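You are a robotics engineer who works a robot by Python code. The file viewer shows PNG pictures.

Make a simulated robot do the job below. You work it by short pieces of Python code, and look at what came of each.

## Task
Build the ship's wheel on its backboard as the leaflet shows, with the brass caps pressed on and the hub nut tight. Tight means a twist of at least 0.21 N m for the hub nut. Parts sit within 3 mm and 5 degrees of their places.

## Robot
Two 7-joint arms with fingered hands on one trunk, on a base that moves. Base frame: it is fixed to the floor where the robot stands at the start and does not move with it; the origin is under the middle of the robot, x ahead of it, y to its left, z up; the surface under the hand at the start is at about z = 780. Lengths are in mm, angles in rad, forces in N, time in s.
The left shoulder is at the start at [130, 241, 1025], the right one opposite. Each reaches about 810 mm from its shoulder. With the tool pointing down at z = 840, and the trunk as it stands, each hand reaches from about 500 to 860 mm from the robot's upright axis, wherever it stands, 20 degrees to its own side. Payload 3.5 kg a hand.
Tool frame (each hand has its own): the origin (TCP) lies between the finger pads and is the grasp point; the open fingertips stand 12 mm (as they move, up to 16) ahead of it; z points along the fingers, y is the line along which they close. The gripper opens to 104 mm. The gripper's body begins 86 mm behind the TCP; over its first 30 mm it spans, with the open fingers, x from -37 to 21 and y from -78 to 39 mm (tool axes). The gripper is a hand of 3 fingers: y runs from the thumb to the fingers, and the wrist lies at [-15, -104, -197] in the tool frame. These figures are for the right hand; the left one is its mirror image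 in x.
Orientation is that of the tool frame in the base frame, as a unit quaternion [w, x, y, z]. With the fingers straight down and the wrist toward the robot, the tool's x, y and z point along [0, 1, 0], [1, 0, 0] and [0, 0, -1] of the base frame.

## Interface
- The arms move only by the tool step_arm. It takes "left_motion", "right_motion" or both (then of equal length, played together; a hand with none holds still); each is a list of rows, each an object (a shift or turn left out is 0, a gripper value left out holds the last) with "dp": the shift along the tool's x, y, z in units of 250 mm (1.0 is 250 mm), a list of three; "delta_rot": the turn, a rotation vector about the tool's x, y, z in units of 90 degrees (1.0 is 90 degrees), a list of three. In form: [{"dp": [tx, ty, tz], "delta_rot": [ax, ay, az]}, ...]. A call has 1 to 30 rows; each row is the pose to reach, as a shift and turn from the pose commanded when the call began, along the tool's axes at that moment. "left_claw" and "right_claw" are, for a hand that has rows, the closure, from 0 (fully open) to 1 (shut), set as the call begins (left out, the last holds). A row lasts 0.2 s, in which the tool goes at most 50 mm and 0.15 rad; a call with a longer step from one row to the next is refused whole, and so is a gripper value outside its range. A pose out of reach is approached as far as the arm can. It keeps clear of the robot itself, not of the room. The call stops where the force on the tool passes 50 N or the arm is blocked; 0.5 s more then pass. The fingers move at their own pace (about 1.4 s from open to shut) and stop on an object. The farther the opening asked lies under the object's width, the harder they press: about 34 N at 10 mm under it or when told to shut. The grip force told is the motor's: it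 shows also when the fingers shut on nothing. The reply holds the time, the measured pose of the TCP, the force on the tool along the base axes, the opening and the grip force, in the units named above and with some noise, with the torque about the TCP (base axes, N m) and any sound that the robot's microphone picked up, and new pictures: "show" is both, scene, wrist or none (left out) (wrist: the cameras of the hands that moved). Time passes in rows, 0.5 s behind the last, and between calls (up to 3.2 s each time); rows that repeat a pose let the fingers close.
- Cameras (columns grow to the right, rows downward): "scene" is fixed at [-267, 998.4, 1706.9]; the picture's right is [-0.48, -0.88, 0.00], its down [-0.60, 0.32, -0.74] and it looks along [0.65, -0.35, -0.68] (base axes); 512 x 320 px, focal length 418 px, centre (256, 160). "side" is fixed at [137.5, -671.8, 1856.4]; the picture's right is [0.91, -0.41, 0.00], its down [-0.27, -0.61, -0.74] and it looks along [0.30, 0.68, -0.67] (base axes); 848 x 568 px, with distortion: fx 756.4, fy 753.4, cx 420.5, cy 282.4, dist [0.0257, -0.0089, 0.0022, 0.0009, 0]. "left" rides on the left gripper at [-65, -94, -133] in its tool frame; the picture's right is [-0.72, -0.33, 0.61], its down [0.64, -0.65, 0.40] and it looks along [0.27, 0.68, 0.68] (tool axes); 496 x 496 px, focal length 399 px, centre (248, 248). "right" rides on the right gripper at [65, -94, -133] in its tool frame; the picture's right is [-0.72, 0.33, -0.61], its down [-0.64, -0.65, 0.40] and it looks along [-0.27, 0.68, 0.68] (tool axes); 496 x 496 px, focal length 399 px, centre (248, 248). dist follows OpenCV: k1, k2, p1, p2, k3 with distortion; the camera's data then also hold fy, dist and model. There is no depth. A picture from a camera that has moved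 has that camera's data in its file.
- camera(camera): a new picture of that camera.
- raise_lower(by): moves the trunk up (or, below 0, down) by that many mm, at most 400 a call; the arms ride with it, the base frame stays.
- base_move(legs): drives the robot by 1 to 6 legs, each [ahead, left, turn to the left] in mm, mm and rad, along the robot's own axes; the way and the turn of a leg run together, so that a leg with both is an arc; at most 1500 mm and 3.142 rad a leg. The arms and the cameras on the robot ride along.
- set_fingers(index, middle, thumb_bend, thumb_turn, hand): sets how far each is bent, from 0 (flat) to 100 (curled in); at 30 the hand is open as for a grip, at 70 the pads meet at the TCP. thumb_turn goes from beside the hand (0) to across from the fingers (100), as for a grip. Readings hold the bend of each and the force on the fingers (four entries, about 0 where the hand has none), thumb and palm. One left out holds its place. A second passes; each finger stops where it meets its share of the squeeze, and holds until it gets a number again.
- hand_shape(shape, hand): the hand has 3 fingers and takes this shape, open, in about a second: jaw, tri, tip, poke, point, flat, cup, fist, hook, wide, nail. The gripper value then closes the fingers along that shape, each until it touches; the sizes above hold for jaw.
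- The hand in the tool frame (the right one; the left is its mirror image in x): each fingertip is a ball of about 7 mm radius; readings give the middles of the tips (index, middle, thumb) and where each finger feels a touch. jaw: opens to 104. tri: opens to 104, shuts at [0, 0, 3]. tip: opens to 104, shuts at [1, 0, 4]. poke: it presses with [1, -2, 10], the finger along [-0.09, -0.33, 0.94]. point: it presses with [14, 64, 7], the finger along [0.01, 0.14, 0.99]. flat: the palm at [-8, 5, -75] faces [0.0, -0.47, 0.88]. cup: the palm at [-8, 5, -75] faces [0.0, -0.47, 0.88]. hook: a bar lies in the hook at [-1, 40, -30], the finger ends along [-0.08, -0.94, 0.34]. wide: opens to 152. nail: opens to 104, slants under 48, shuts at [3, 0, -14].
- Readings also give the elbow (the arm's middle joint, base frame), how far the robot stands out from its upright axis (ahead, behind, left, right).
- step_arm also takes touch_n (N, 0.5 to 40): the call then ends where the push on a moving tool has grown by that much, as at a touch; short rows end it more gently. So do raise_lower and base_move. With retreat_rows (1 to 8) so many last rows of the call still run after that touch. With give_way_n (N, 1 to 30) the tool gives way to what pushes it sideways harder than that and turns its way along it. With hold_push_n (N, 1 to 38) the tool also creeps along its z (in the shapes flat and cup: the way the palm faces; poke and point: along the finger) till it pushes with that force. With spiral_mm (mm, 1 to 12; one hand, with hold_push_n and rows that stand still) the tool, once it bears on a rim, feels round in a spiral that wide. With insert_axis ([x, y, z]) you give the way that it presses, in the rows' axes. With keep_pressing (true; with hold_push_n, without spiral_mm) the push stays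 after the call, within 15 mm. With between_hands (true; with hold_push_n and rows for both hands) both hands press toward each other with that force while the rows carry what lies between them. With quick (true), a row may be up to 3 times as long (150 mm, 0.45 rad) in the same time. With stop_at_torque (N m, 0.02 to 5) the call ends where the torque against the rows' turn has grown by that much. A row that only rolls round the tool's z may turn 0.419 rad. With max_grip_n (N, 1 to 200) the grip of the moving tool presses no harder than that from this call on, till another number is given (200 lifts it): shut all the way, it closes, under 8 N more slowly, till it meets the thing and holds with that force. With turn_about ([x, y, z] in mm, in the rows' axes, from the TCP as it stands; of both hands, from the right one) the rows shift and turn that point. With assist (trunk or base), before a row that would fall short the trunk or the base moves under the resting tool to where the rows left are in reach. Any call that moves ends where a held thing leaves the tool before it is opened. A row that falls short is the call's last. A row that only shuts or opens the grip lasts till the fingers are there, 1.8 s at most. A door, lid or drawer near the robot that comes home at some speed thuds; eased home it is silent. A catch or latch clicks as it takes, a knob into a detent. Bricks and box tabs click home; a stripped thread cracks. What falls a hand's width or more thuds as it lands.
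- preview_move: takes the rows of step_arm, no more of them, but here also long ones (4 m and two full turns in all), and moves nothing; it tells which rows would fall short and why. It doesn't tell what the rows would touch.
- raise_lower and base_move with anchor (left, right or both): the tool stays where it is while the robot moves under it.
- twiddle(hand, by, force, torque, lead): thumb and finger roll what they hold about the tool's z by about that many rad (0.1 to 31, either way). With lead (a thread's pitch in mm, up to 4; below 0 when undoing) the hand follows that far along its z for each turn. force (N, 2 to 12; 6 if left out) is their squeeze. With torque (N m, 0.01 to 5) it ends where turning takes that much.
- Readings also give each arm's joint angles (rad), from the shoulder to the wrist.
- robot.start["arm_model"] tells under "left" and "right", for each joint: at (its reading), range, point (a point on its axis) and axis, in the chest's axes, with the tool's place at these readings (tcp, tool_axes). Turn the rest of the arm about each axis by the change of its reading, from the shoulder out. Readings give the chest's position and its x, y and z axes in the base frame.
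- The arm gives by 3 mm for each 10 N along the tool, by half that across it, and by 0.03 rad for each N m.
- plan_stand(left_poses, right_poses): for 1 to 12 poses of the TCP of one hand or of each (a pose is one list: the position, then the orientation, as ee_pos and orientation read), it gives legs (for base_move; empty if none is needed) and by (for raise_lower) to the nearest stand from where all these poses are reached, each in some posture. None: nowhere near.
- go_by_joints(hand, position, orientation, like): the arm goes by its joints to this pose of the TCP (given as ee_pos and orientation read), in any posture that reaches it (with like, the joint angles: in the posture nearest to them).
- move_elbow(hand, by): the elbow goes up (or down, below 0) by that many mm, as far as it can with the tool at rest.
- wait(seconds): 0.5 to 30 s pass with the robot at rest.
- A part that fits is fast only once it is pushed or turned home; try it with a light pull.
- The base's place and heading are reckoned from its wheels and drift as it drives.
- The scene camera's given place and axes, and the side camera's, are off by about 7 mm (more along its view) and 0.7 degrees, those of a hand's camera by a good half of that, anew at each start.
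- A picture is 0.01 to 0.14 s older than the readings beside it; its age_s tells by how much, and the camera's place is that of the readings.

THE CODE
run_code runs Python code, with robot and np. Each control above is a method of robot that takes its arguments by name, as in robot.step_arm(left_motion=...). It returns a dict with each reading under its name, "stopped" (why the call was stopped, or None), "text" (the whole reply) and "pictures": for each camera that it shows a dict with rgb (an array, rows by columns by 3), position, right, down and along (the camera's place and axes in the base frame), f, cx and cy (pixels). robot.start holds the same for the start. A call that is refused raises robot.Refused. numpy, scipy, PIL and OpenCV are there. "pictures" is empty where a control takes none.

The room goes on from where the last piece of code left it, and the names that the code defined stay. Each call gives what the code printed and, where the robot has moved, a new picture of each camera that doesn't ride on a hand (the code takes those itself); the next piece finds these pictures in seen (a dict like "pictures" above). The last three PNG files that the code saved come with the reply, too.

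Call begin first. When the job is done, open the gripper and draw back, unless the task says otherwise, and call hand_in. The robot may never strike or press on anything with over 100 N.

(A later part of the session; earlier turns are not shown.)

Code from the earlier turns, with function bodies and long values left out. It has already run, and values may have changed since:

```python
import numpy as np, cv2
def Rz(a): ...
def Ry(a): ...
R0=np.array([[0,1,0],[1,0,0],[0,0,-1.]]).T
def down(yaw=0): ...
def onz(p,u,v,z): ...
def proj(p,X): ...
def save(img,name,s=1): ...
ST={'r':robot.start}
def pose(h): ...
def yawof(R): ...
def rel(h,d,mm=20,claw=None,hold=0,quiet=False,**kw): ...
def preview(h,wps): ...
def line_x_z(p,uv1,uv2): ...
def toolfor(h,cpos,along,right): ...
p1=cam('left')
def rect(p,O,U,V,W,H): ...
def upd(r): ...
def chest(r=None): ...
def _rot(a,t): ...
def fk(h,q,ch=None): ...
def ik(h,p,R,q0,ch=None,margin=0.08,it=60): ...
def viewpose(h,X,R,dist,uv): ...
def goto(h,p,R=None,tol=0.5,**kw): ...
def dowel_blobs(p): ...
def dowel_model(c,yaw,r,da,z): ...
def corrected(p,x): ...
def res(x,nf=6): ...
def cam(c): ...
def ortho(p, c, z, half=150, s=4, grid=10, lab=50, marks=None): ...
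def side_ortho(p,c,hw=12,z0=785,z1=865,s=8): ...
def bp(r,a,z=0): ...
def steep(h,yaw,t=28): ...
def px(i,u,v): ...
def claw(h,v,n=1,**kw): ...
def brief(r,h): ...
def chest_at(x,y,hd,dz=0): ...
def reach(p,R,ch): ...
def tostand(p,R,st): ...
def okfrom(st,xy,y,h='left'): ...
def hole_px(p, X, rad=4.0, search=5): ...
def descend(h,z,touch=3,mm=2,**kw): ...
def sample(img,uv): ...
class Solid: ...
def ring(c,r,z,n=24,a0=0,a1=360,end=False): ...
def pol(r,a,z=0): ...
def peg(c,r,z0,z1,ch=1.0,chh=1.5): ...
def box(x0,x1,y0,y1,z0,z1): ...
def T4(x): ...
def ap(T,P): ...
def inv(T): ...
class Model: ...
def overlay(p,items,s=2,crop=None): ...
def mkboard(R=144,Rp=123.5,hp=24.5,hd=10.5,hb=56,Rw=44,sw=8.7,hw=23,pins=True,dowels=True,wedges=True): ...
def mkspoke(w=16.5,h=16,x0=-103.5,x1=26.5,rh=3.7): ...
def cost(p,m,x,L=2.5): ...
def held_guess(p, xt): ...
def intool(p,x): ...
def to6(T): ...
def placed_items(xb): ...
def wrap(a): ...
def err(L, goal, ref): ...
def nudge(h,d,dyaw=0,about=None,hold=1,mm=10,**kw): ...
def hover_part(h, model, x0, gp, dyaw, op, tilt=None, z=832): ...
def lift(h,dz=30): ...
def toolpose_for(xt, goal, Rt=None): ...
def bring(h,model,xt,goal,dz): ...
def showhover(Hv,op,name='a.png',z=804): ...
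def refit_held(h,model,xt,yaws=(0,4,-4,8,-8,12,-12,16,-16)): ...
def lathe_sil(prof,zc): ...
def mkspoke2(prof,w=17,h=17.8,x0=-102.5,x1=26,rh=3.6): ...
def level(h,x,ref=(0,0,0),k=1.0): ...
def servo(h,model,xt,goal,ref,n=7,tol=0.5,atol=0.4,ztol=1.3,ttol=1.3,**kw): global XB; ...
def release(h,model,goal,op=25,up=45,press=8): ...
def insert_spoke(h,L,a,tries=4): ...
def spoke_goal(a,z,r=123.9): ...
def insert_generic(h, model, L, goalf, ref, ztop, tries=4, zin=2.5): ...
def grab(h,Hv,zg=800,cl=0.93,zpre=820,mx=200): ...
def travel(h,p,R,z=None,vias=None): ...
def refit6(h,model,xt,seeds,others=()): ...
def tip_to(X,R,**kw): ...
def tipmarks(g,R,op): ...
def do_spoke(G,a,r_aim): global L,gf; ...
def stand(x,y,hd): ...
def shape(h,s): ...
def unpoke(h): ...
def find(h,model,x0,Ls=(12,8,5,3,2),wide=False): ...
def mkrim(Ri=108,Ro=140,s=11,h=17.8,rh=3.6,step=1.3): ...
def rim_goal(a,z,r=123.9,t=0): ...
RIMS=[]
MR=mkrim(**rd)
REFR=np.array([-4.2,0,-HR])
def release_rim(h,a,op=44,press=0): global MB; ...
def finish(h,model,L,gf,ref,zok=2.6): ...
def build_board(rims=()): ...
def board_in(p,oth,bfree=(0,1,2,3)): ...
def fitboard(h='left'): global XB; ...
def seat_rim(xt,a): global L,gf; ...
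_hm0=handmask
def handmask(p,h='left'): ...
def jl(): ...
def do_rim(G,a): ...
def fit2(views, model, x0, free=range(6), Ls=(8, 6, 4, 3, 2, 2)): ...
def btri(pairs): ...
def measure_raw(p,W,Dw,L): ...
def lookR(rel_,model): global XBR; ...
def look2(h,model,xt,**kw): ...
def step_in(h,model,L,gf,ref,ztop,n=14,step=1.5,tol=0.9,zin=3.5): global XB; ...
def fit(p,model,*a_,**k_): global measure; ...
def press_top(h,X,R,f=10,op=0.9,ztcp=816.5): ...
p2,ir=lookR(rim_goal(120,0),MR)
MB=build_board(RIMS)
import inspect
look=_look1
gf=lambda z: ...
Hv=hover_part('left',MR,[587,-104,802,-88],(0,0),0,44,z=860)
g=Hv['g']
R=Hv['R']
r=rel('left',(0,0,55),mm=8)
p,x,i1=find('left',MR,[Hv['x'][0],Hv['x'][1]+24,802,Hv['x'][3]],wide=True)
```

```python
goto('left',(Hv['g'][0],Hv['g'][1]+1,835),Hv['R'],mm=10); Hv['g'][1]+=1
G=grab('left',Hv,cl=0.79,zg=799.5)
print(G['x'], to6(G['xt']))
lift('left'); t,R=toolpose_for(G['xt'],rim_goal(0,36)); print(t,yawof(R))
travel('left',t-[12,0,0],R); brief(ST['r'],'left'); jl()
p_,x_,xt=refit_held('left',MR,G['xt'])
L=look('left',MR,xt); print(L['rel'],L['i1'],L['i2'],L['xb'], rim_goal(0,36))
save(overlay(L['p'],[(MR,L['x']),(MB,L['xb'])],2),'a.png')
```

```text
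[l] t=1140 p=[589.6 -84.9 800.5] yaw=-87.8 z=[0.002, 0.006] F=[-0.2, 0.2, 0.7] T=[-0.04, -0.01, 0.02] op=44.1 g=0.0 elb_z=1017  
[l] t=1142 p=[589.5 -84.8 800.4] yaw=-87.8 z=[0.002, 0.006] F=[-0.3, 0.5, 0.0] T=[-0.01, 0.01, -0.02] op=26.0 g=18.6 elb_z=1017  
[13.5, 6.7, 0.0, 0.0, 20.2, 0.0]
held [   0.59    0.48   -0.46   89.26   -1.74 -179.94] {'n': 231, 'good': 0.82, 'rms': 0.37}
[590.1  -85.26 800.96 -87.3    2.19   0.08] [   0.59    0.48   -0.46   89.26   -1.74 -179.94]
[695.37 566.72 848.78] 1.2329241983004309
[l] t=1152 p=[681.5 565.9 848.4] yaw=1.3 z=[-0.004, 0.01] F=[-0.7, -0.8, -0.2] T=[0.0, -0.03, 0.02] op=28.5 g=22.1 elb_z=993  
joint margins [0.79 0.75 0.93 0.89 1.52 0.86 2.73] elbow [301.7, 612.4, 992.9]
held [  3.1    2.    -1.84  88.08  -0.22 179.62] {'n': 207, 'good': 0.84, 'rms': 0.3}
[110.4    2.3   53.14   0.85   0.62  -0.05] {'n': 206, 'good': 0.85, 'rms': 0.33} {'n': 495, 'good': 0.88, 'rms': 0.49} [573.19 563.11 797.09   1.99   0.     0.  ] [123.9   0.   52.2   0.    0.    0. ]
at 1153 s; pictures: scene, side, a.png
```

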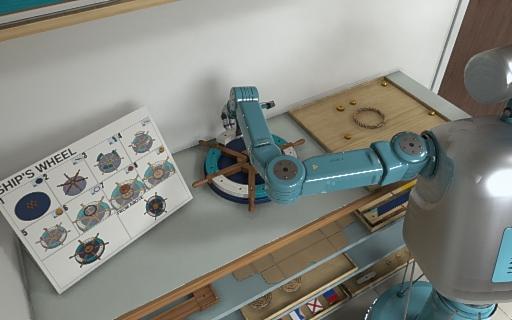

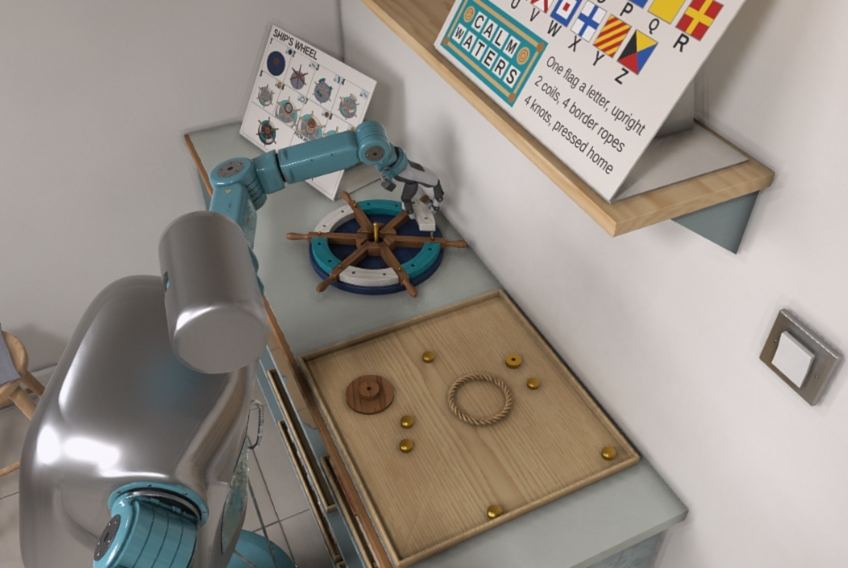

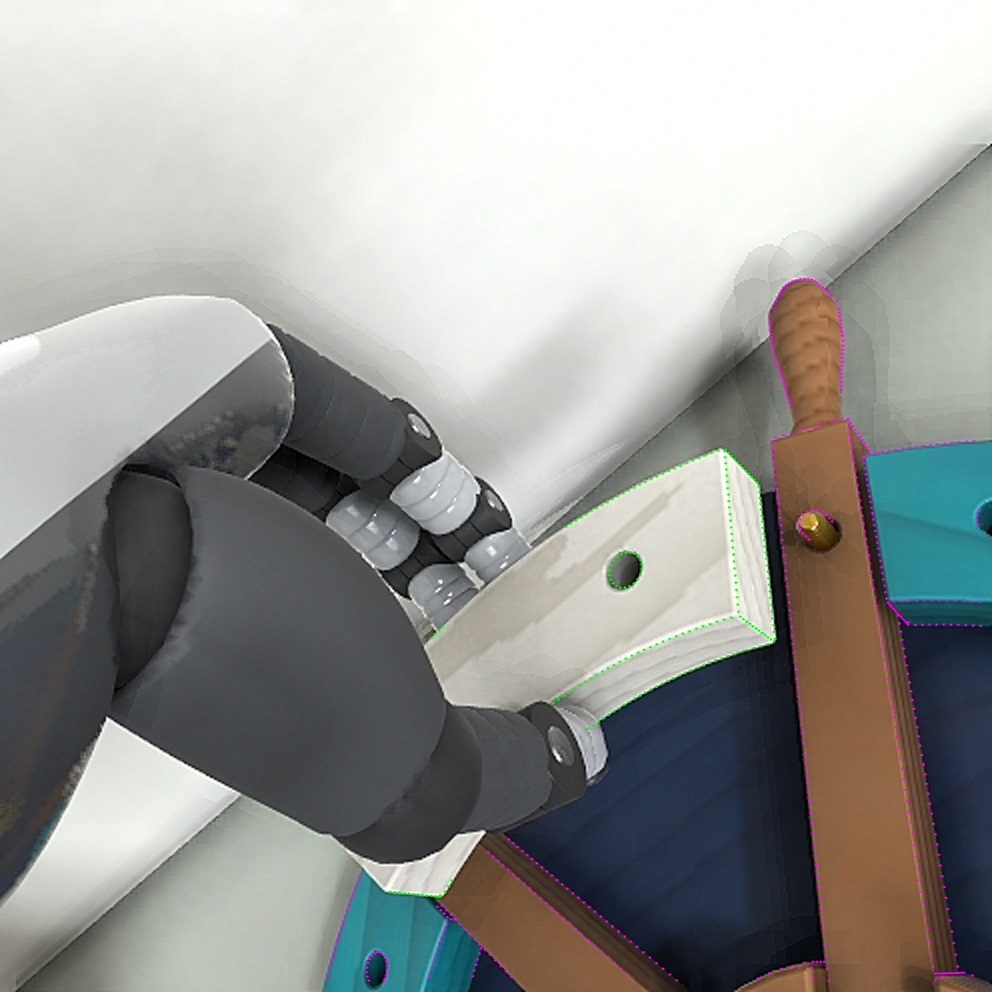

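```python
XB=L['xb'].copy(); a=0
gf=lambda z: rim_goal(a,z,r=124.2)
L=servo('left',MR,L['xt'],gf(21.5),REFR,tol=0.8,atol=0.7,n=6,ttol=2.0); brief(ST['r'],'left')
if L['i1']['good']>0.5 and L['i2']['good']>0.5:
    L=step_in('left',MR,L,gf,REFR,18,n=6,step=2.5,zin=2.0,tol=1.1)
    if L['ok']: L=step_in('left',MR,L,gf,REFR,11,n=10)
print(L['ok'],L['rel'])
save(overlay(L['p'],[(MR,L['x']),(MB,L['xb'])],2),'a.png')
```

```text
err [ 14.02  -1.68 -15.44] -0.84 tilt [ 0.65 -0.09] 0.85 0.88 494 board [573.18 563.06 797.12   1.99]
 err [ 0.08 -0.01 -0.23] 0.41 tilt [0.62 0.07] 0.86 0.8 419 board [574.32 560.85 795.94   2.13]
[l] t=1155 p=[696.  564.  833.6] yaw=0.2 z=[-0.004, 0.007] F=[-0.6, 0.1, 0.8] T=[-0.01, 0.02, -0.01] op=28.0 g=21.7 elb_z=994  
 st [  0.53   0.87 -19.11] -0.15 [0.71 0.06] 0.87 [-0.29  0.19 -0.22] 831.0
 st [  0.3    0.45 -17.05] 2.0 [ 0.74 -0.3 ] 0.85 [-0.01  0.09  0.09] 828.9
 st [ -0.64   0.59 -16.64] 1.66 [ 1.85 -1.88] 0.84 [-0.1   0.35 -0.44] 828.8
 st [ -0.68   0.18 -16.48] -0.95 [ 0.94 -0.22] 0.88 [-0.1  -0.13 -0.56] 828.3
 st [ -0.44   0.03 -15.03] -0.55 [ 0.6  -0.17] 0.86 [ 0.01  0.47 -0.16] 826.5
in
 st [ -0.2   -0.11 -13.38] -0.63 [ 0.7  -0.08] 0.86 [ 0.03 -0.02 -0.27] 825.4
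 st [  0.85   0.22 -11.74] -1.57 [0.39 0.63] 0.88 [ 0.28  0.41 -1.08] 823.3
 st [  0.     0.33 -10.65] -0.47 [0.48 0.62] 0.88 [0.09 0.03 0.09] 822.2
 st [ 0.01 -0.23 -9.49] -0.61 [0.47 1.1 ] 0.88 [-0.27 -0.03  0.07] 820.9
 st [-0.07 -0.33 -8.31] -0.08 [0.46 1.18] 0.87 [ 0.11  0.24 -0.19] 819.8
 st [ 0.13 -0.49 -6.28] 0.36 [0.37 1.24] 0.89 [-0.27  0.17  0.03] 818.9
in
True [124.19   0.11  22.45  -0.36   0.37   1.24]
at 1167 s; pictures: scene, side, a.png
```

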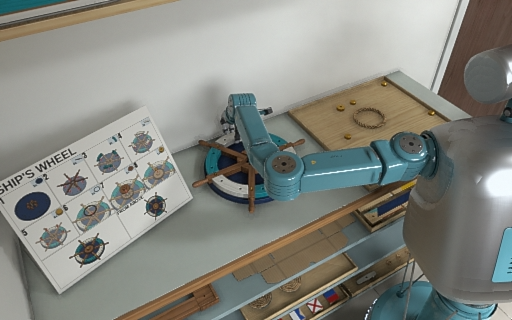

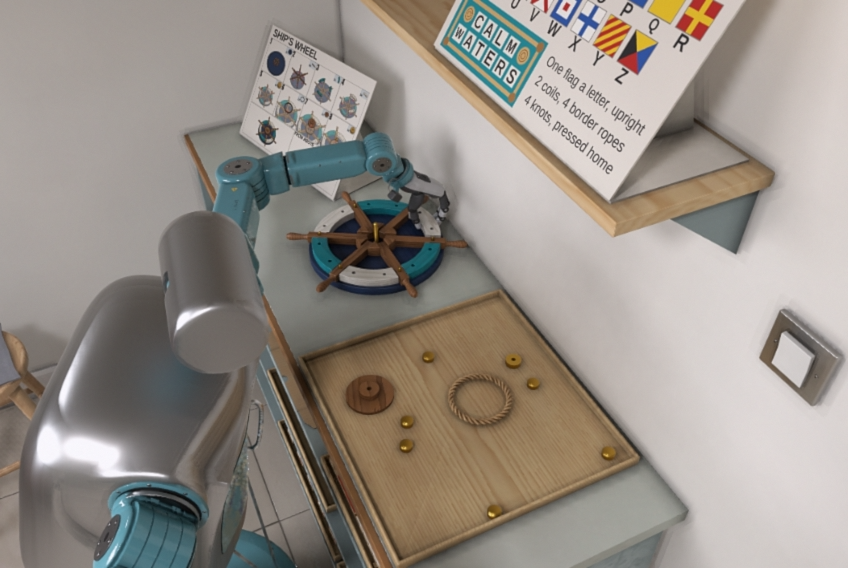

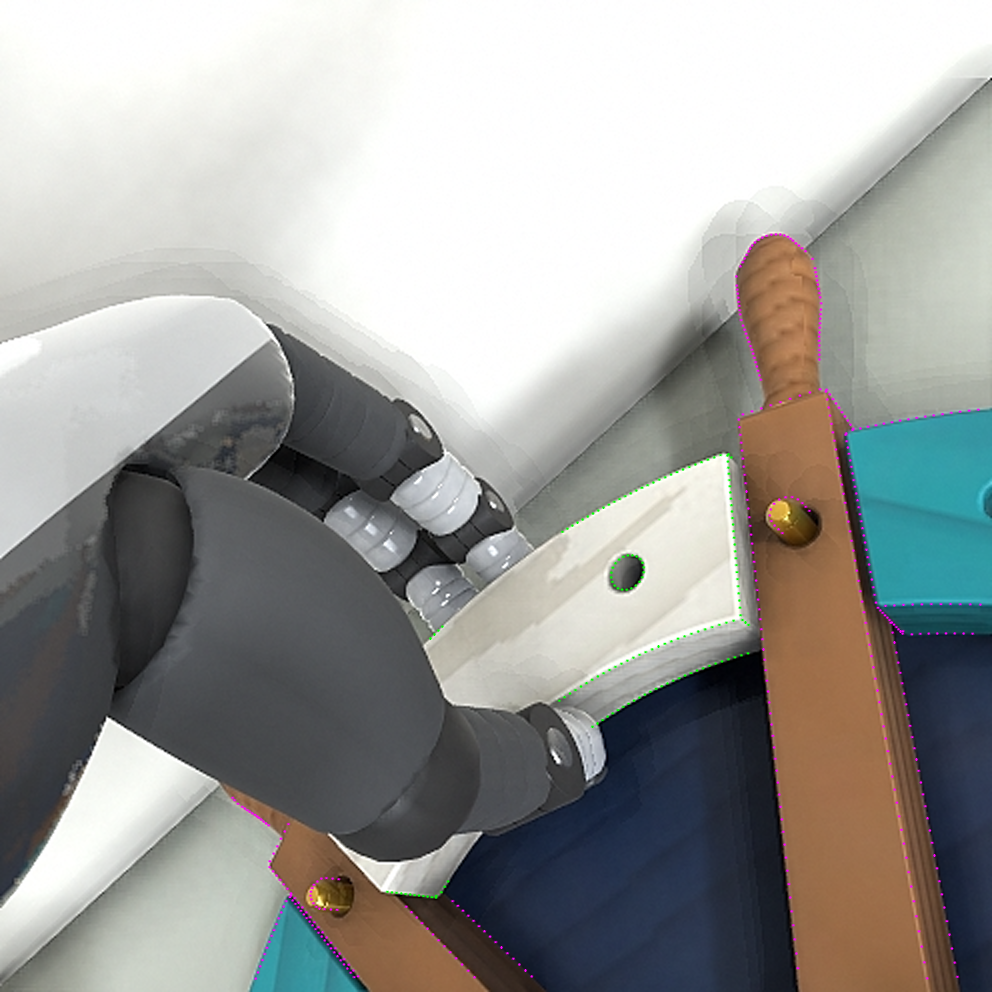

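```python
gf=lambda z: rim_goal(a,z)
L=finish('left',MR,L,gf,REFR,zok=2.0)
if L['ok']: save(release_rim('left',a,op=41,press=8),'a.png')
else: save(overlay(L['p'],[(MR,L['x']),(MB,L['xb'])],2),'a.png')
print(RIMS); brief(ST['r'],'left')
```

```text
fin [-0.35 -0.7   0.24] 0.48 [ 0.83 -0.25] 0.86 F [-2.24  1.03  1.94] tcp z 812.0 
 fin [ 0.01  0.12 -0.16] 0.36 [0.48 0.41] 0.89 F [-1.57  1.44  6.97] tcp z 810.3 
board [573.21 562.63 796.24   1.9 ] {'n': 391, 'good': 0.8, 'rms': 0.45}
placed [124.56   0.75  14.82  -0.54] goal [123.9   0.   16.2   0. ] {'n': 196, 'good': 0.91, 'rms': 0.23}
[60, -60, 180, 120, -120, 0]
[l] t=1178 p=[696.1 565.6 855.8] yaw=0.2 z=[0.004, 0.004] F=[0.1, -0.7, 0.3] T=[0.0, -0.02, 0.02] op=40.5 g=0.1 elb_z=999
at 1178 s; pictures: scene, side, a.png
```

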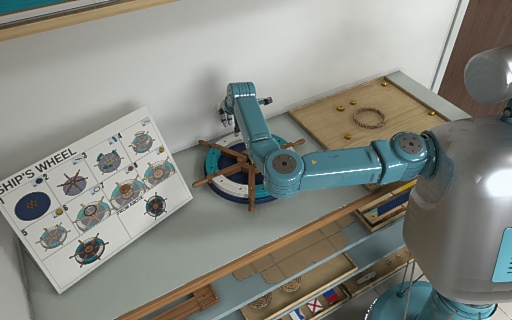

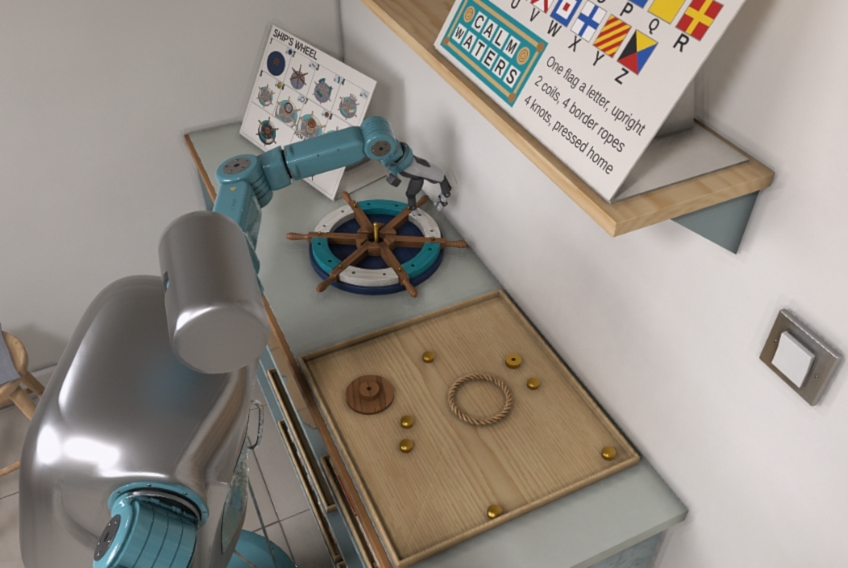

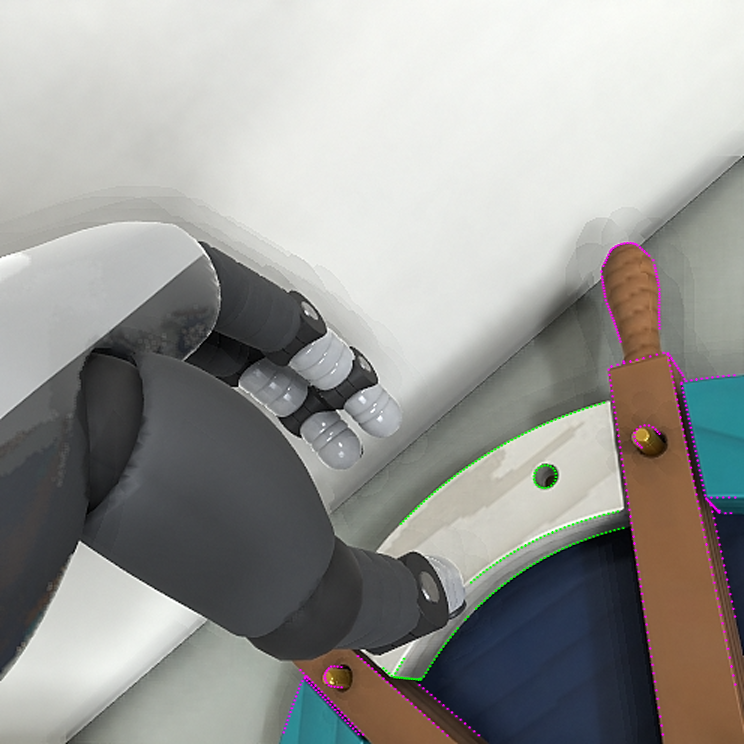

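```python
goto('left',(670,560,905),None,mm=20)
travel('left',(530,245,835),down(-20)); brief(ST['r'],'left')
upd(robot.wait(seconds=0.5)); p1=cam('left'); 
travel('left',(560,235,835),down(-90)); brief(ST['r'],'left')
upd(robot.wait(seconds=0.5)); p2=cam('left')
def crop(p,X,half=40,s=8):
    uv=proj(p,np.array([X],float))[0]; u,v=int(uv[0]),int(uv[1])
    im=cv2.copyMakeBorder(p['rgb'],half,half,half,half,cv2.BORDER_CONSTANT)[v:v+2*half,u:u+2*half]
    return cv2.resize(im,None,fx=s,fy=s,interpolation=cv2.INTER_CUBIC)
save(np.hstack([p1['rgb'],p2['rgb']]),'a.png',1.5)
save(np.hstack([crop(p1,(540,214,792),45),crop(p2,(540,214,792),45)]),'b.png')
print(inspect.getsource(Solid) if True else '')
```

```text
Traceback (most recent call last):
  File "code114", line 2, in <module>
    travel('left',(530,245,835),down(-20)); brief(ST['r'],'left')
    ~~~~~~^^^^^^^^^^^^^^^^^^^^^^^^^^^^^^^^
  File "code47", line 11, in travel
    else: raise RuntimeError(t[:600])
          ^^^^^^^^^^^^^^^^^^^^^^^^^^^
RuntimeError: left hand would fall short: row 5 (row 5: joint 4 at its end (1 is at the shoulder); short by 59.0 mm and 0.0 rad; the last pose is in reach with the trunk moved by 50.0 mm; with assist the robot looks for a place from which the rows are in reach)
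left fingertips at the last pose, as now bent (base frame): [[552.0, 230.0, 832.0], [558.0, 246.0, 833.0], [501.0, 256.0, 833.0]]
at 1180 s; pictures: scene, side
```

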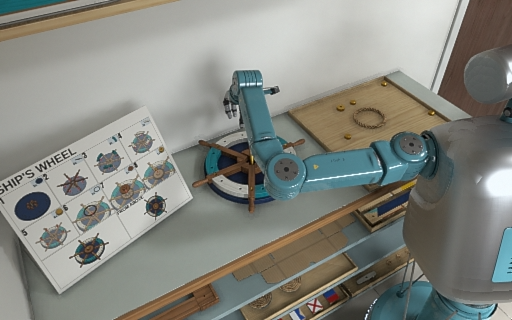

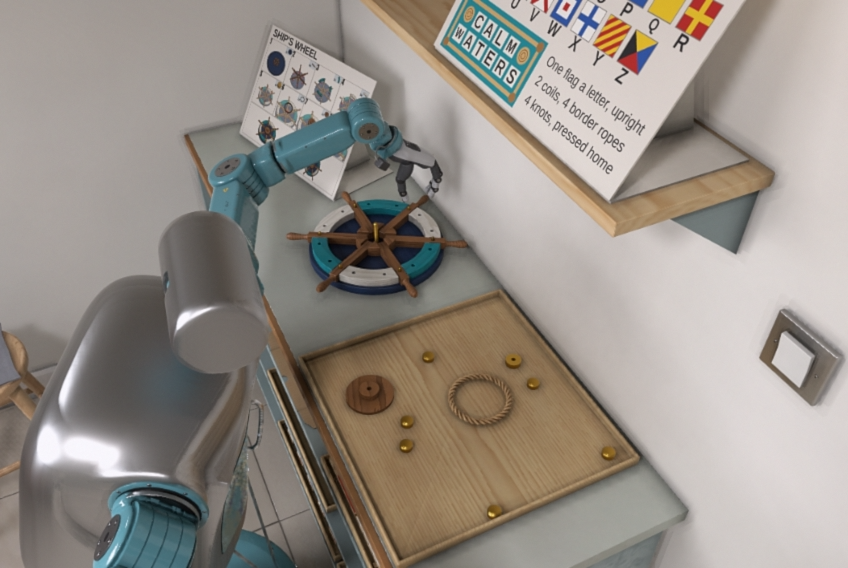

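```python
def crop(p,X,half=40,s=8):
    uv=proj(p,np.array([X],float))[0]; u,v=int(uv[0]),int(uv[1])
    im=cv2.copyMakeBorder(p['rgb'],half,half,half,half,cv2.BORDER_CONSTANT)[v:v+2*half,u:u+2*half]
    return cv2.resize(im,None,fx=s,fy=s,interpolation=cv2.INTER_CUBIC)
travel('left',(680,115,830),down(0)); brief(ST['r'],'left')
upd(robot.wait(seconds=0.5)); p1=cam('left'); 
goto('left',(680,115,850),down(0)); goto('left',(705,85,850),down(-70)); goto('left',(705,85,825),down(-70)); brief(ST['r'],'left')
upd(robot.wait(seconds=0.5)); p2=cam('left')
save(np.hstack([p1['rgb'],p2['rgb']]),'a.png',1.5)
save(np.hstack([crop(p1,(687,76,792),45),crop(p2,(687,76,792),45)]),'b.png')
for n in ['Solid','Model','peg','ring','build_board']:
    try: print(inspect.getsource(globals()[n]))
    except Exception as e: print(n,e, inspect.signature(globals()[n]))
```

```text
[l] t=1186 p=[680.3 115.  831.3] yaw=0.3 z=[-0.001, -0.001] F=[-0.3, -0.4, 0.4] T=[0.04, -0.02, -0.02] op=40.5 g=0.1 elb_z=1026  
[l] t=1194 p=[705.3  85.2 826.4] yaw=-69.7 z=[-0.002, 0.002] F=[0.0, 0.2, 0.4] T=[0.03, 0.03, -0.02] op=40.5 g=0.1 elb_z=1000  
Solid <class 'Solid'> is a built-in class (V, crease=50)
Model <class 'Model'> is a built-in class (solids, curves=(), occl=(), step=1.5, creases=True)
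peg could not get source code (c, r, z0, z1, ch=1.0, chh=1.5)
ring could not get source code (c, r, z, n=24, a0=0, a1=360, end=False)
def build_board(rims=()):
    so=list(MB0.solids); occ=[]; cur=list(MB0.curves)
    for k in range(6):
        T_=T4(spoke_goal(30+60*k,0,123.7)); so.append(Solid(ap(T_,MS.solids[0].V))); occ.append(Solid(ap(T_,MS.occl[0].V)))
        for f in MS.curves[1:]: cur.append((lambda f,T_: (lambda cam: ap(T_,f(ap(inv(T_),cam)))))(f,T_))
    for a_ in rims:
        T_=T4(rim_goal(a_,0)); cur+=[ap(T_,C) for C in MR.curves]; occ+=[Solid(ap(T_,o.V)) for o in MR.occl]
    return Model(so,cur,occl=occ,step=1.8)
at 1195 s; pictures: scene, side, a.png, b.png
```

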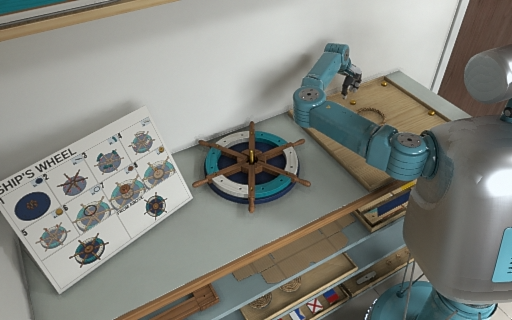

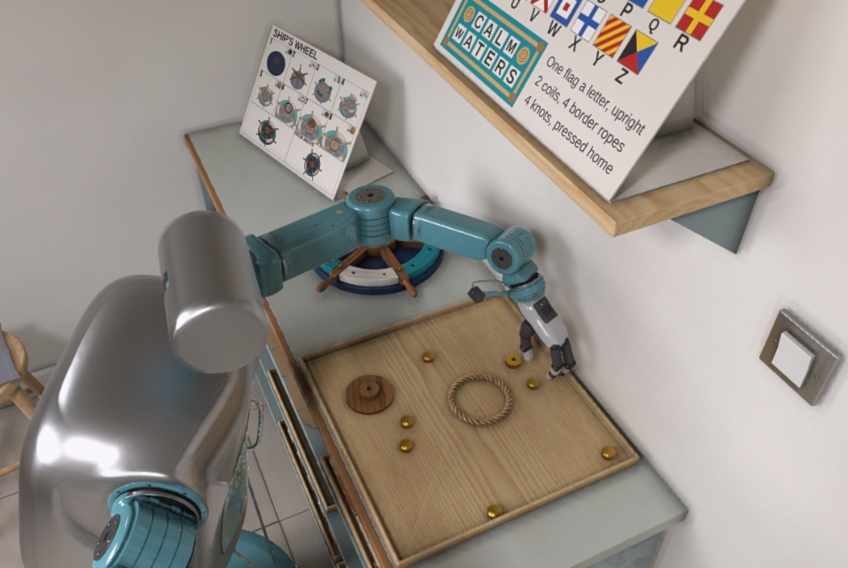

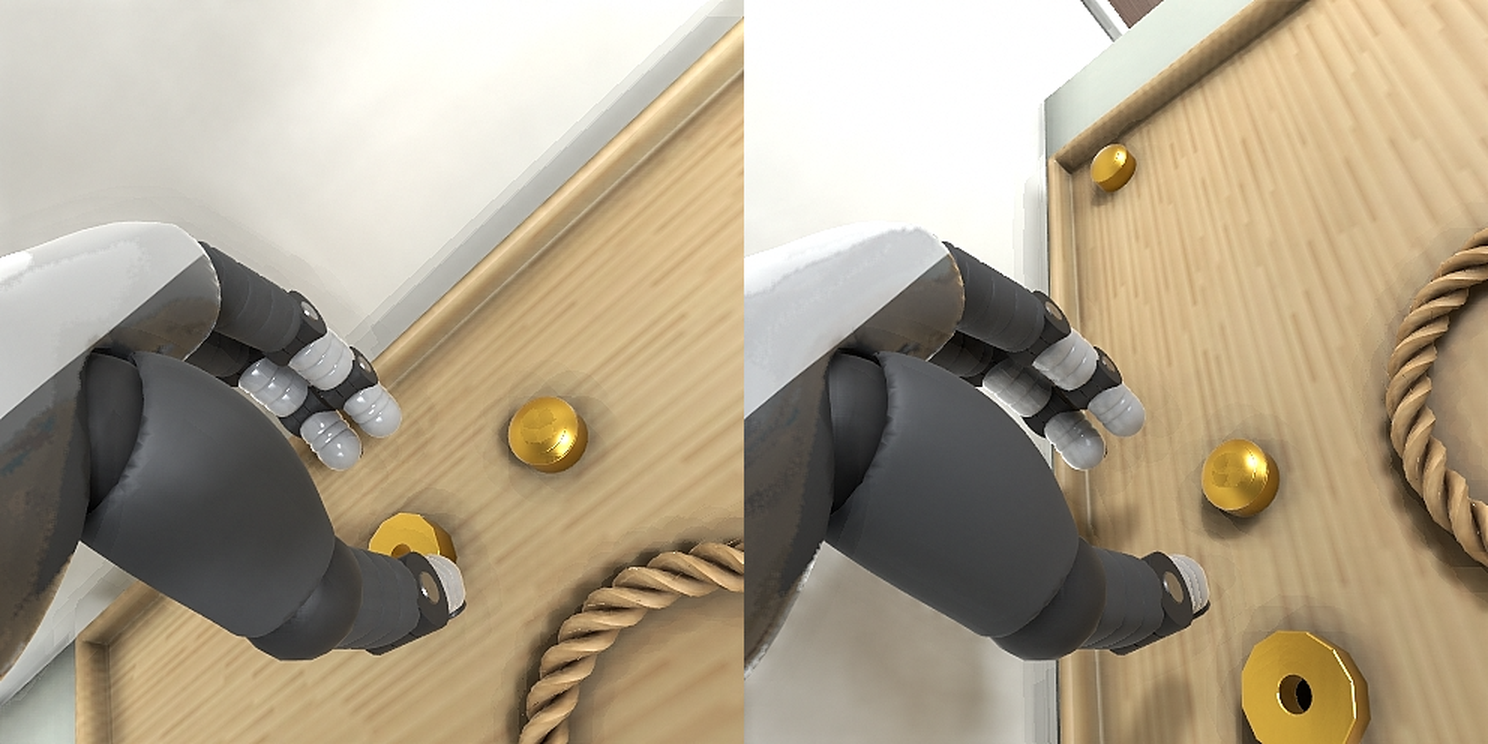

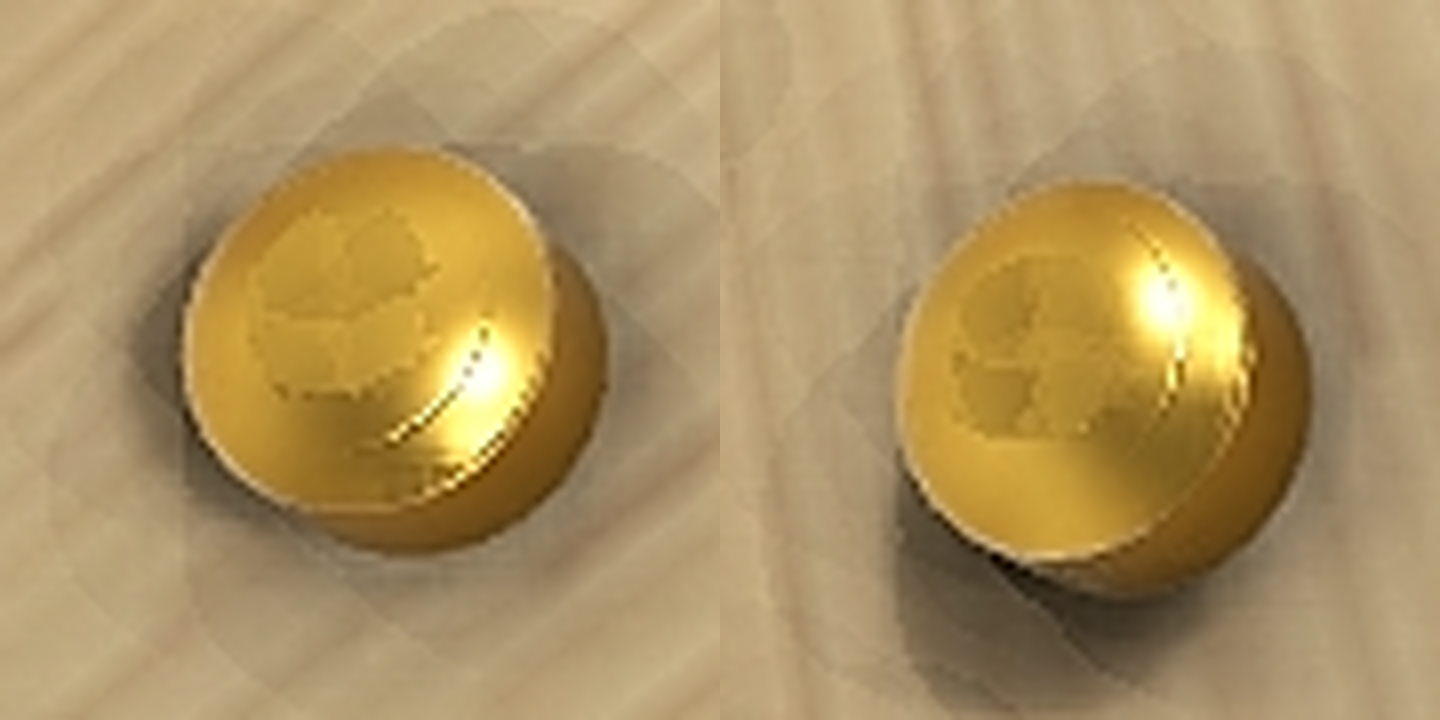

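```python
def capmodel(r=11,hc=8,hd=3):
    V=np.vstack([ring((0,0),r,0,32),ring((0,0),r,hc,32),ring((0,0),0.75*r,hc+hd*0.45,32),ring((0,0),0.4*r,hc+hd*0.85,32),[[0,0,hc+hd]]])
    m=Model([Solid(V,crease=45)],[],step=1.0); m.lin=False
    return m
from scipy.optimize import least_squares
def uncrop(p,X,pts,half=45,s=8,off=0):
    uv=proj(p,np.array([X],float))[0]; u,v=int(uv[0]),int(uv[1]); pts=np.array(pts,float); pts[:,0]-=off
    return (pts+0.5)/s-0.5+[u-half,v-half]
t1=uncrop(p1,(687,76,792),[(400,147),(500,185),(548,260),(553,330),(522,420),(450,487),(350,512),(260,490),(200,425),(183,345),(212,260),(290,185)])
b1=uncrop(p1,(687,76,792),[(608,360),(590,440),(520,515),(410,556),(340,545),(590,285)])
t2=uncrop(p2,(687,76,792),[(1095,181),(1190,210),(1245,300),(1255,380),(1220,470),(1140,540),(1050,563),(950,530),(897,420),(915,320),(990,222)],off=720)
b2=uncrop(p2,(687,76,792),[(1312,390),(1295,470),(1230,560),(1130,603),(1290,305)],off=720)
def res(q):
    out=[]
    for p,t,b,c in [(p1,t1,b1,q[0:2]),(p2,t2,b2,q[2:4])]:
        for pts,z in [(t,786.5+q[5]),(b,786.5)]:
            X=np.array([onz(p,u,v,z) for u,v in pts]); out+=list(np.hypot(*(X[:,:2]-c).T)-q[4])
    return out
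s=least_squares(res,[687,76,687,76,11,8]); print(s.x,np.std(s.fun))
MC=capmodel(s.x[4],s.x[5],3)
ims=[]
for p in (p1,p2):
    p['hand']='left'
    x,i=fit(p,MC,np.array([s.x[0],s.x[1],786.5,0,0,0]),free=(0,1),Ls=(6,4,3,2)); print(x,i)
    im=overlay(p,[(MC,x)],6); uv=(proj(p,x[None,:3])[0]*6).astype(int); ims.append(im[uv[1]-300:uv[1]+200,uv[0]-300:uv[0]+200])
save(np.hstack(ims),'a.png')
```

```text
[687.83  74.73 687.21  76.67  11.22   7.7 ] 0.15548657691443532
[687.85  74.77 786.5    0.     0.     0.  ] {'n': 110, 'good': 0.94, 'rms': 0.32}
[687.29  76.55 786.5    0.     0.     0.  ] {'n': 108, 'good': 0.93, 'rms': 0.31}
at 1195 s; pictures: a.png
```

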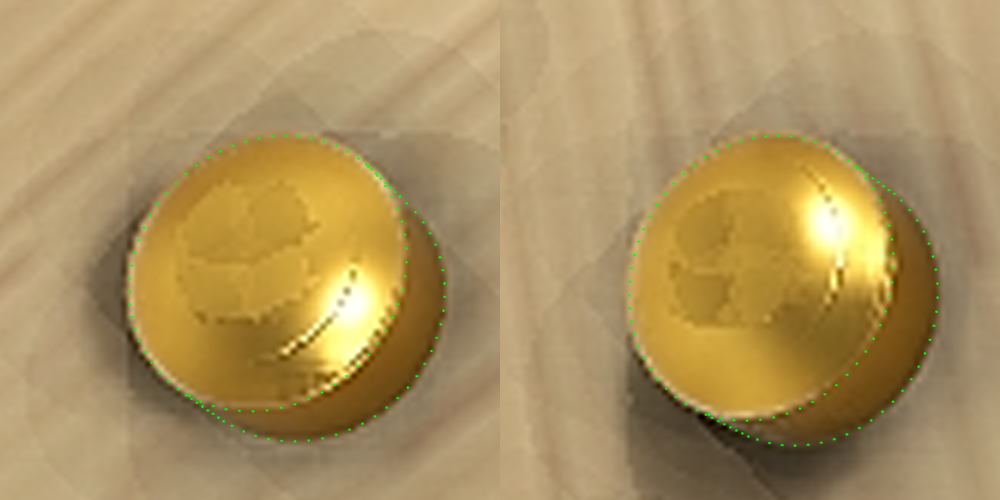

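```python
MC=capmodel(11.15,7.7,3)
def findcap(x0,z=786.5,model=None,rng=(0,4,-4,8,-8),h='left'):
    model=model or MC
    upd(robot.wait(seconds=0.5)); p=cam(h); p['hand']=h; best=None
    seeds=sorted([(a_,b_) for a_ in rng for b_ in rng],key=lambda t:t[0]**2+t[1]**2)
    for dx,dy in seeds:
        x,i1=fit(p,model,np.array([x0[0]+dx,x0[1]+dy,z,0,0,0.]),free=(0,1),Ls=(8,5,3,2))
        if best is None or i1['good']>best[1]['good']: best=(x,i1)
        if i1['good']>0.85: break
    return p,best[0],best[1]
def zoomfit(p,items,X,s=5,half=300):
    im=overlay(p,items,s); im=cv2.copyMakeBorder(im,half,half,half,half,cv2.BORDER_CONSTANT); uv=(proj(p,np.array([X[:3]],float))[0]*s).astype(int)
    return im[uv[1]:uv[1]+2*half,uv[0]:uv[0]+2*half]
goto('left',(700,85,850),down(-40)); claw('left',1-36/104,2)
R=down(0); c=np.array([687.5,75.5,0])-R@np.array([2,1,0.])
goto('left',(c[0],c[1],825),R,mm=15)
p,x,i1=findcap((687.5,75.5)); print(x,i1); brief(ST['r'],'left'); print(ST['r']['left_fingertips'])
save(zoomfit(p,[(MC,x)],x),'a.png')
```

```text
[686.66  74.06 786.5    0.     0.     0.  ] {'n': 89, 'good': 0.78, 'rms': 0.35}
[l] t=1201 p=[686.7  74.2 825.1] yaw=-0.2 z=[-0.001, 0.001] F=[-0.6, 1.2, -0.2] T=[0.01, -0.01, 0.05] op=36.4 g=0.1 elb_z=1025  
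[[-6.1, 24.2, 4.1], [11.0, 25.3, 4.5], [0.2, -25.0, 2.5]]
at 1201 s; pictures: scene, side, a.png
```

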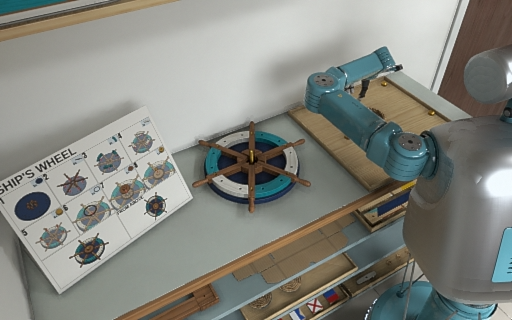

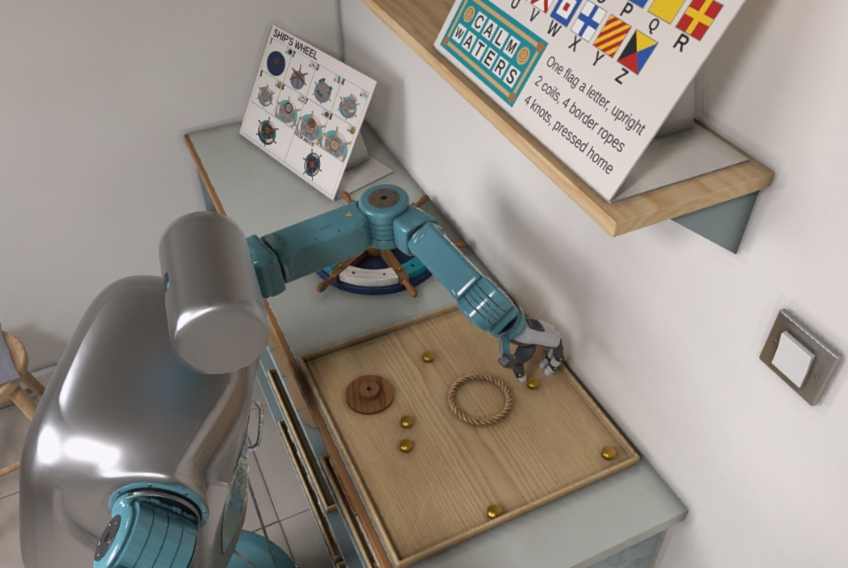

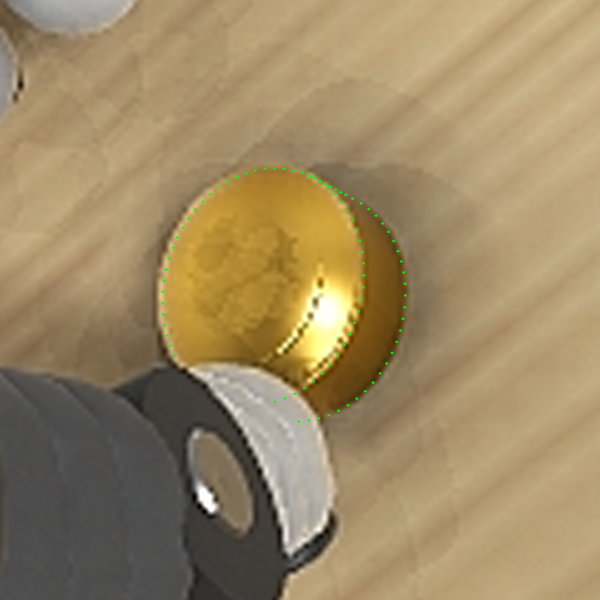

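```python
RC=lambda yaw: Rz(yaw)@Ry(-2.5)@R0
R=RC(0); c=x[:3]-R@np.array([2,1,8.])
claw('left',1-31/104,2)
goto('left',(c[0],c[1],806),R,mm=10)
r=descend('left',795,touch=2.0,mm=1); print(r['left_finger forces'],r['left_fingertips'])
r=upd(robot.wait(seconds=0.5)); brief(r,'left'); print(r['left_finger forces'])
p=cam('left'); save(crop(p,x[:3],70,5),'a.png')
```

```text
[l] t=1206 p=[684.6  72.7 799. ] yaw=0.2 z=[0.041, -0.004] F=[0.2, -0.4, 0.6] T=[0.02, 0.03, 0.02] op=31.3 g=0.1 elb_z=1014 STOP:stopped in row 8 (left hand): the force on the tool changed by as much as was asked; the commanded pose now li 
[0.0, 0.0, 0.1, 0.0, 0.3, 0.0] [[-6.0, 22.0, 3.9], [10.7, 21.5, 4.9], [-0.4, -23.1, 3.5]]
[l] t=1207 p=[684.5  72.7 799. ] yaw=0.2 z=[0.041, -0.001] F=[0.4, 0.1, 0.4] T=[-0.01, 0.03, 0.0] op=31.4 g=0.0 elb_z=1016  
[0.0, 0.0, 0.0, 0.0, 0.2, 0.1]
at 1207 s; pictures: scene, side, a.png
```

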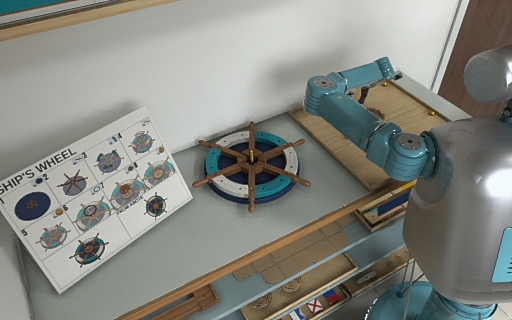

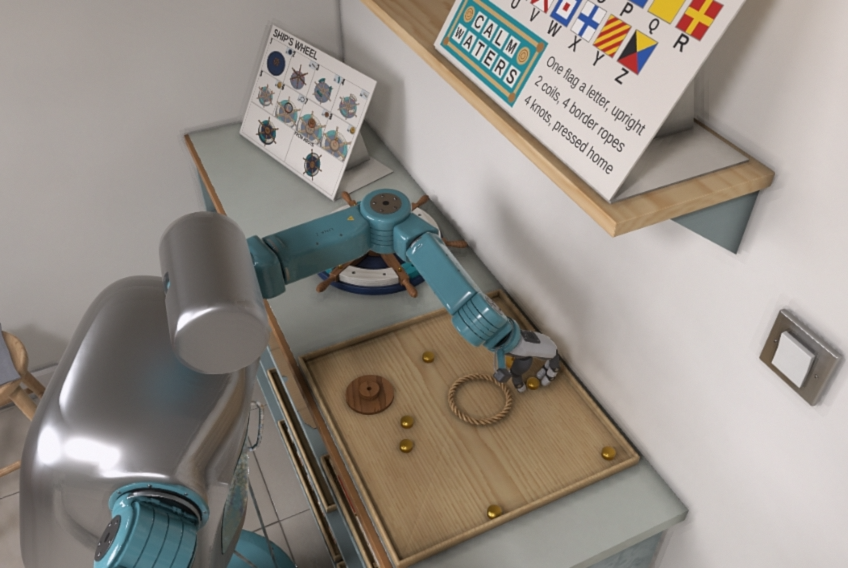

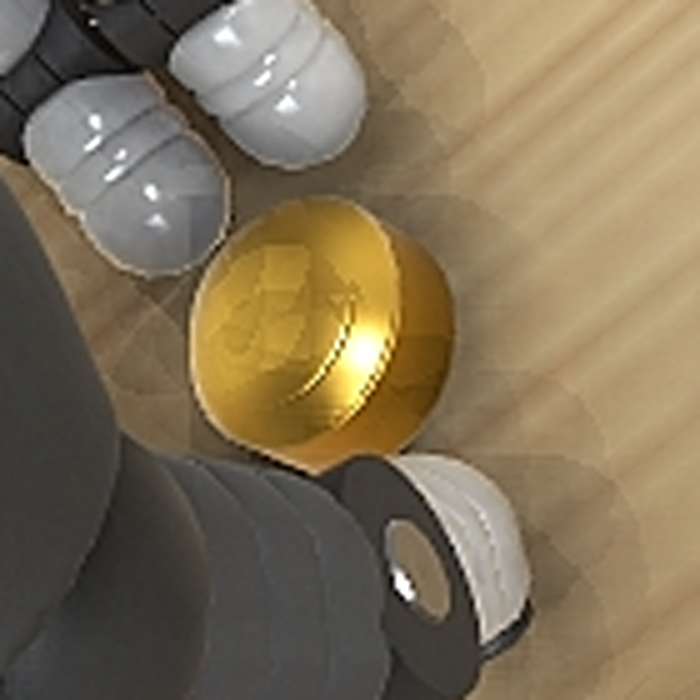

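```python
RC=lambda yaw: Rz(yaw)@Ry(-0.5)@R0
R=RC(0); c=x[:3]-R@np.array([2,1,8.])
goto('left',(c[0],c[1],803),R,mm=10)
r=descend('left',795,touch=2.0,mm=1); print(r['left_finger forces'])
r=claw('left',1-14/104,4,max_grip_n=200); brief(r,'left'); print(r['left_finger forces'],r['left_fingertips'])
p,x,i1=findcap(x,rng=(0,2,-2)); print(x,i1,to6(intool(p,x)))
a=zoomfit(p,[(MC,x)],x)
r=rel('left',(0,0,20),mm=4); print(r['left_finger forces'],r['left_fingertips'])
upd(robot.wait(seconds=0.5)); p2=cam('left'); xt=intool(p,x); x2=held_guess(p2,xt)
save(np.hstack([a,zoomfit(p2,[(MC,x2)],x2)]),'a.png')
```

```text
[l] t=1210 p=[685.5  71.6 798.2] yaw=0.2 z=[0.004, 0.001] F=[-0.2, 0.4, 1.0] T=[-0.03, -0.01, 0.02] op=31.0 g=0.2 elb_z=1014 STOP:stopped in row 7 (left hand): the force on the tool changed by as much as was asked; the commanded pose now li 
[0.7, 0.1, 0.0, 0.0, 0.1, 0.0]
[l] t=1212 p=[685.6  71.5 798.3] yaw=0.2 z=[0.004, 0.001] F=[-0.3, -0.3, 1.4] T=[-0.02, 0.0, 0.0] op=17.8 g=8.6 elb_z=1017  
[4.2, 3.6, 0.0, 0.1, 6.4, 0.1] [[-6.1, 11.4, 2.8], [10.7, 14.0, 2.8], [0.4, -17.2, 1.6]]
[685.38  75.23 786.5    0.     0.     0.  ] {'n': 75, 'good': 0.72, 'rms': 0.6} [  3.62  -0.15  11.6   90.04  -0.16 179.97]
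[l] t=1214 p=[686.   73.5 818.2] yaw=0.2 z=[0.004, 0.001] F=[-0.3, -0.1, -0.9] T=[-0.01, -0.03, 0.03] op=16.2 g=6.6 elb_z=1023  
[4.3, 3.6, 0.1, 0.1, 5.6, 0.0] [[-6.0, 12.7, 3.9], [10.9, 15.1, 3.9], [0.4, -17.2, 1.6]]
at 1215 s; pictures: scene, side, a.png
```

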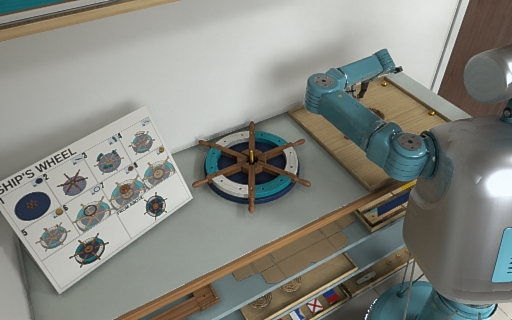

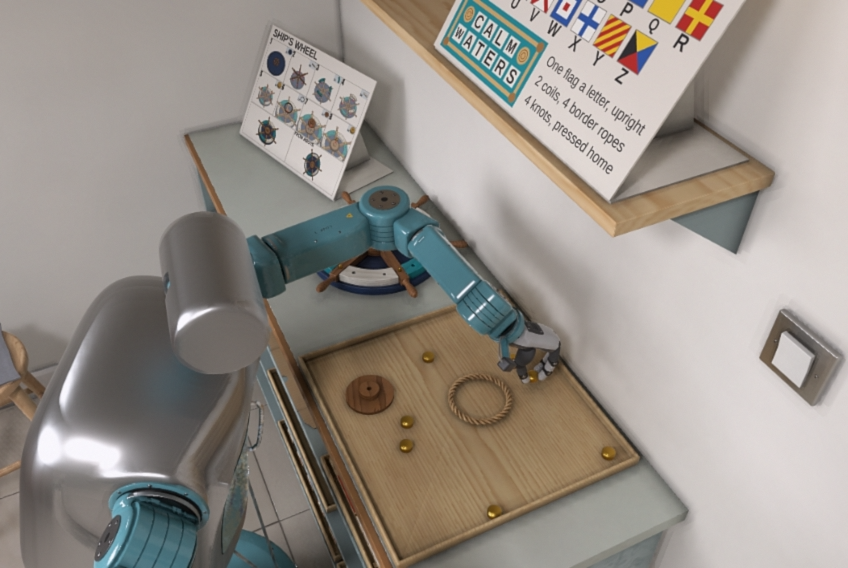

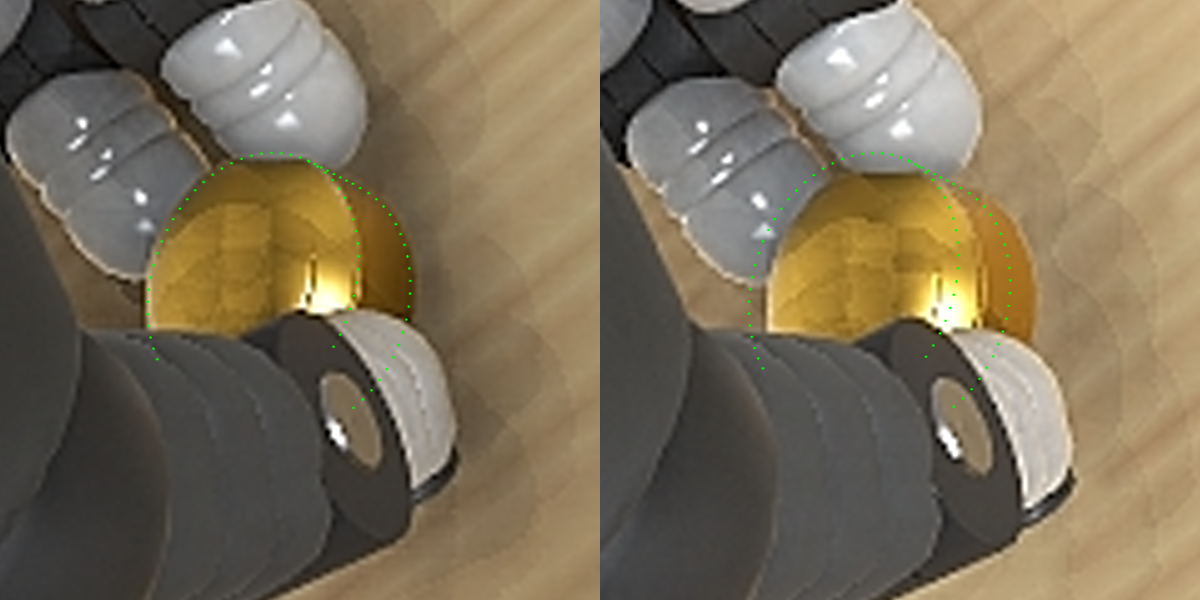

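```python
r=upd(robot.wait(seconds=3)); brief(r,'left'); print(r['left_finger forces'],r['left_fingertips'])
p3=cam('left')
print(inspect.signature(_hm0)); 
def capmask(p):
    # hide what is not brass-coloured and grey (the hand), near the grip
    im=p['rgb'].astype(np.float32); mx=im.max(2); mn=im.min(2); sat=(mx-mn)/(mx+1)
    return sat
sat=capmask(p3)
a=crop(p3,x2[:3],60,5); b=crop(dict(p3,rgb=np.repeat((sat*255).astype(np.uint8)[...,None],3,2)),x2[:3],60,5)
save(np.hstack([crop(p2,x2[:3],60,5),a,b]),'a.png'); print(proj(p3,x2[None,:3]))
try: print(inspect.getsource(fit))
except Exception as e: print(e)
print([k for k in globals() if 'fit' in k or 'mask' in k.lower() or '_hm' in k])
```

```text
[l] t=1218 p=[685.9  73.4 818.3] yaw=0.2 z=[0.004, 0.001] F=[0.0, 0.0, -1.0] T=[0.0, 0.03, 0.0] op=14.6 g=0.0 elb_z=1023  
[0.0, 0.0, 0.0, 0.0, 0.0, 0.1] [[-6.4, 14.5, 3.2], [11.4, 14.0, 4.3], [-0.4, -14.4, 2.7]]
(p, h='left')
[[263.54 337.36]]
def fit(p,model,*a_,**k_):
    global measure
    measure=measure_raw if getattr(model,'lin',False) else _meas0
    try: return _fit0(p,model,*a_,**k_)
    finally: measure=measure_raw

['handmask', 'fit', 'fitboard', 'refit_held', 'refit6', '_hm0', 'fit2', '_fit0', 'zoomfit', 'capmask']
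at 1218 s; pictures: scene, side, a.png
```

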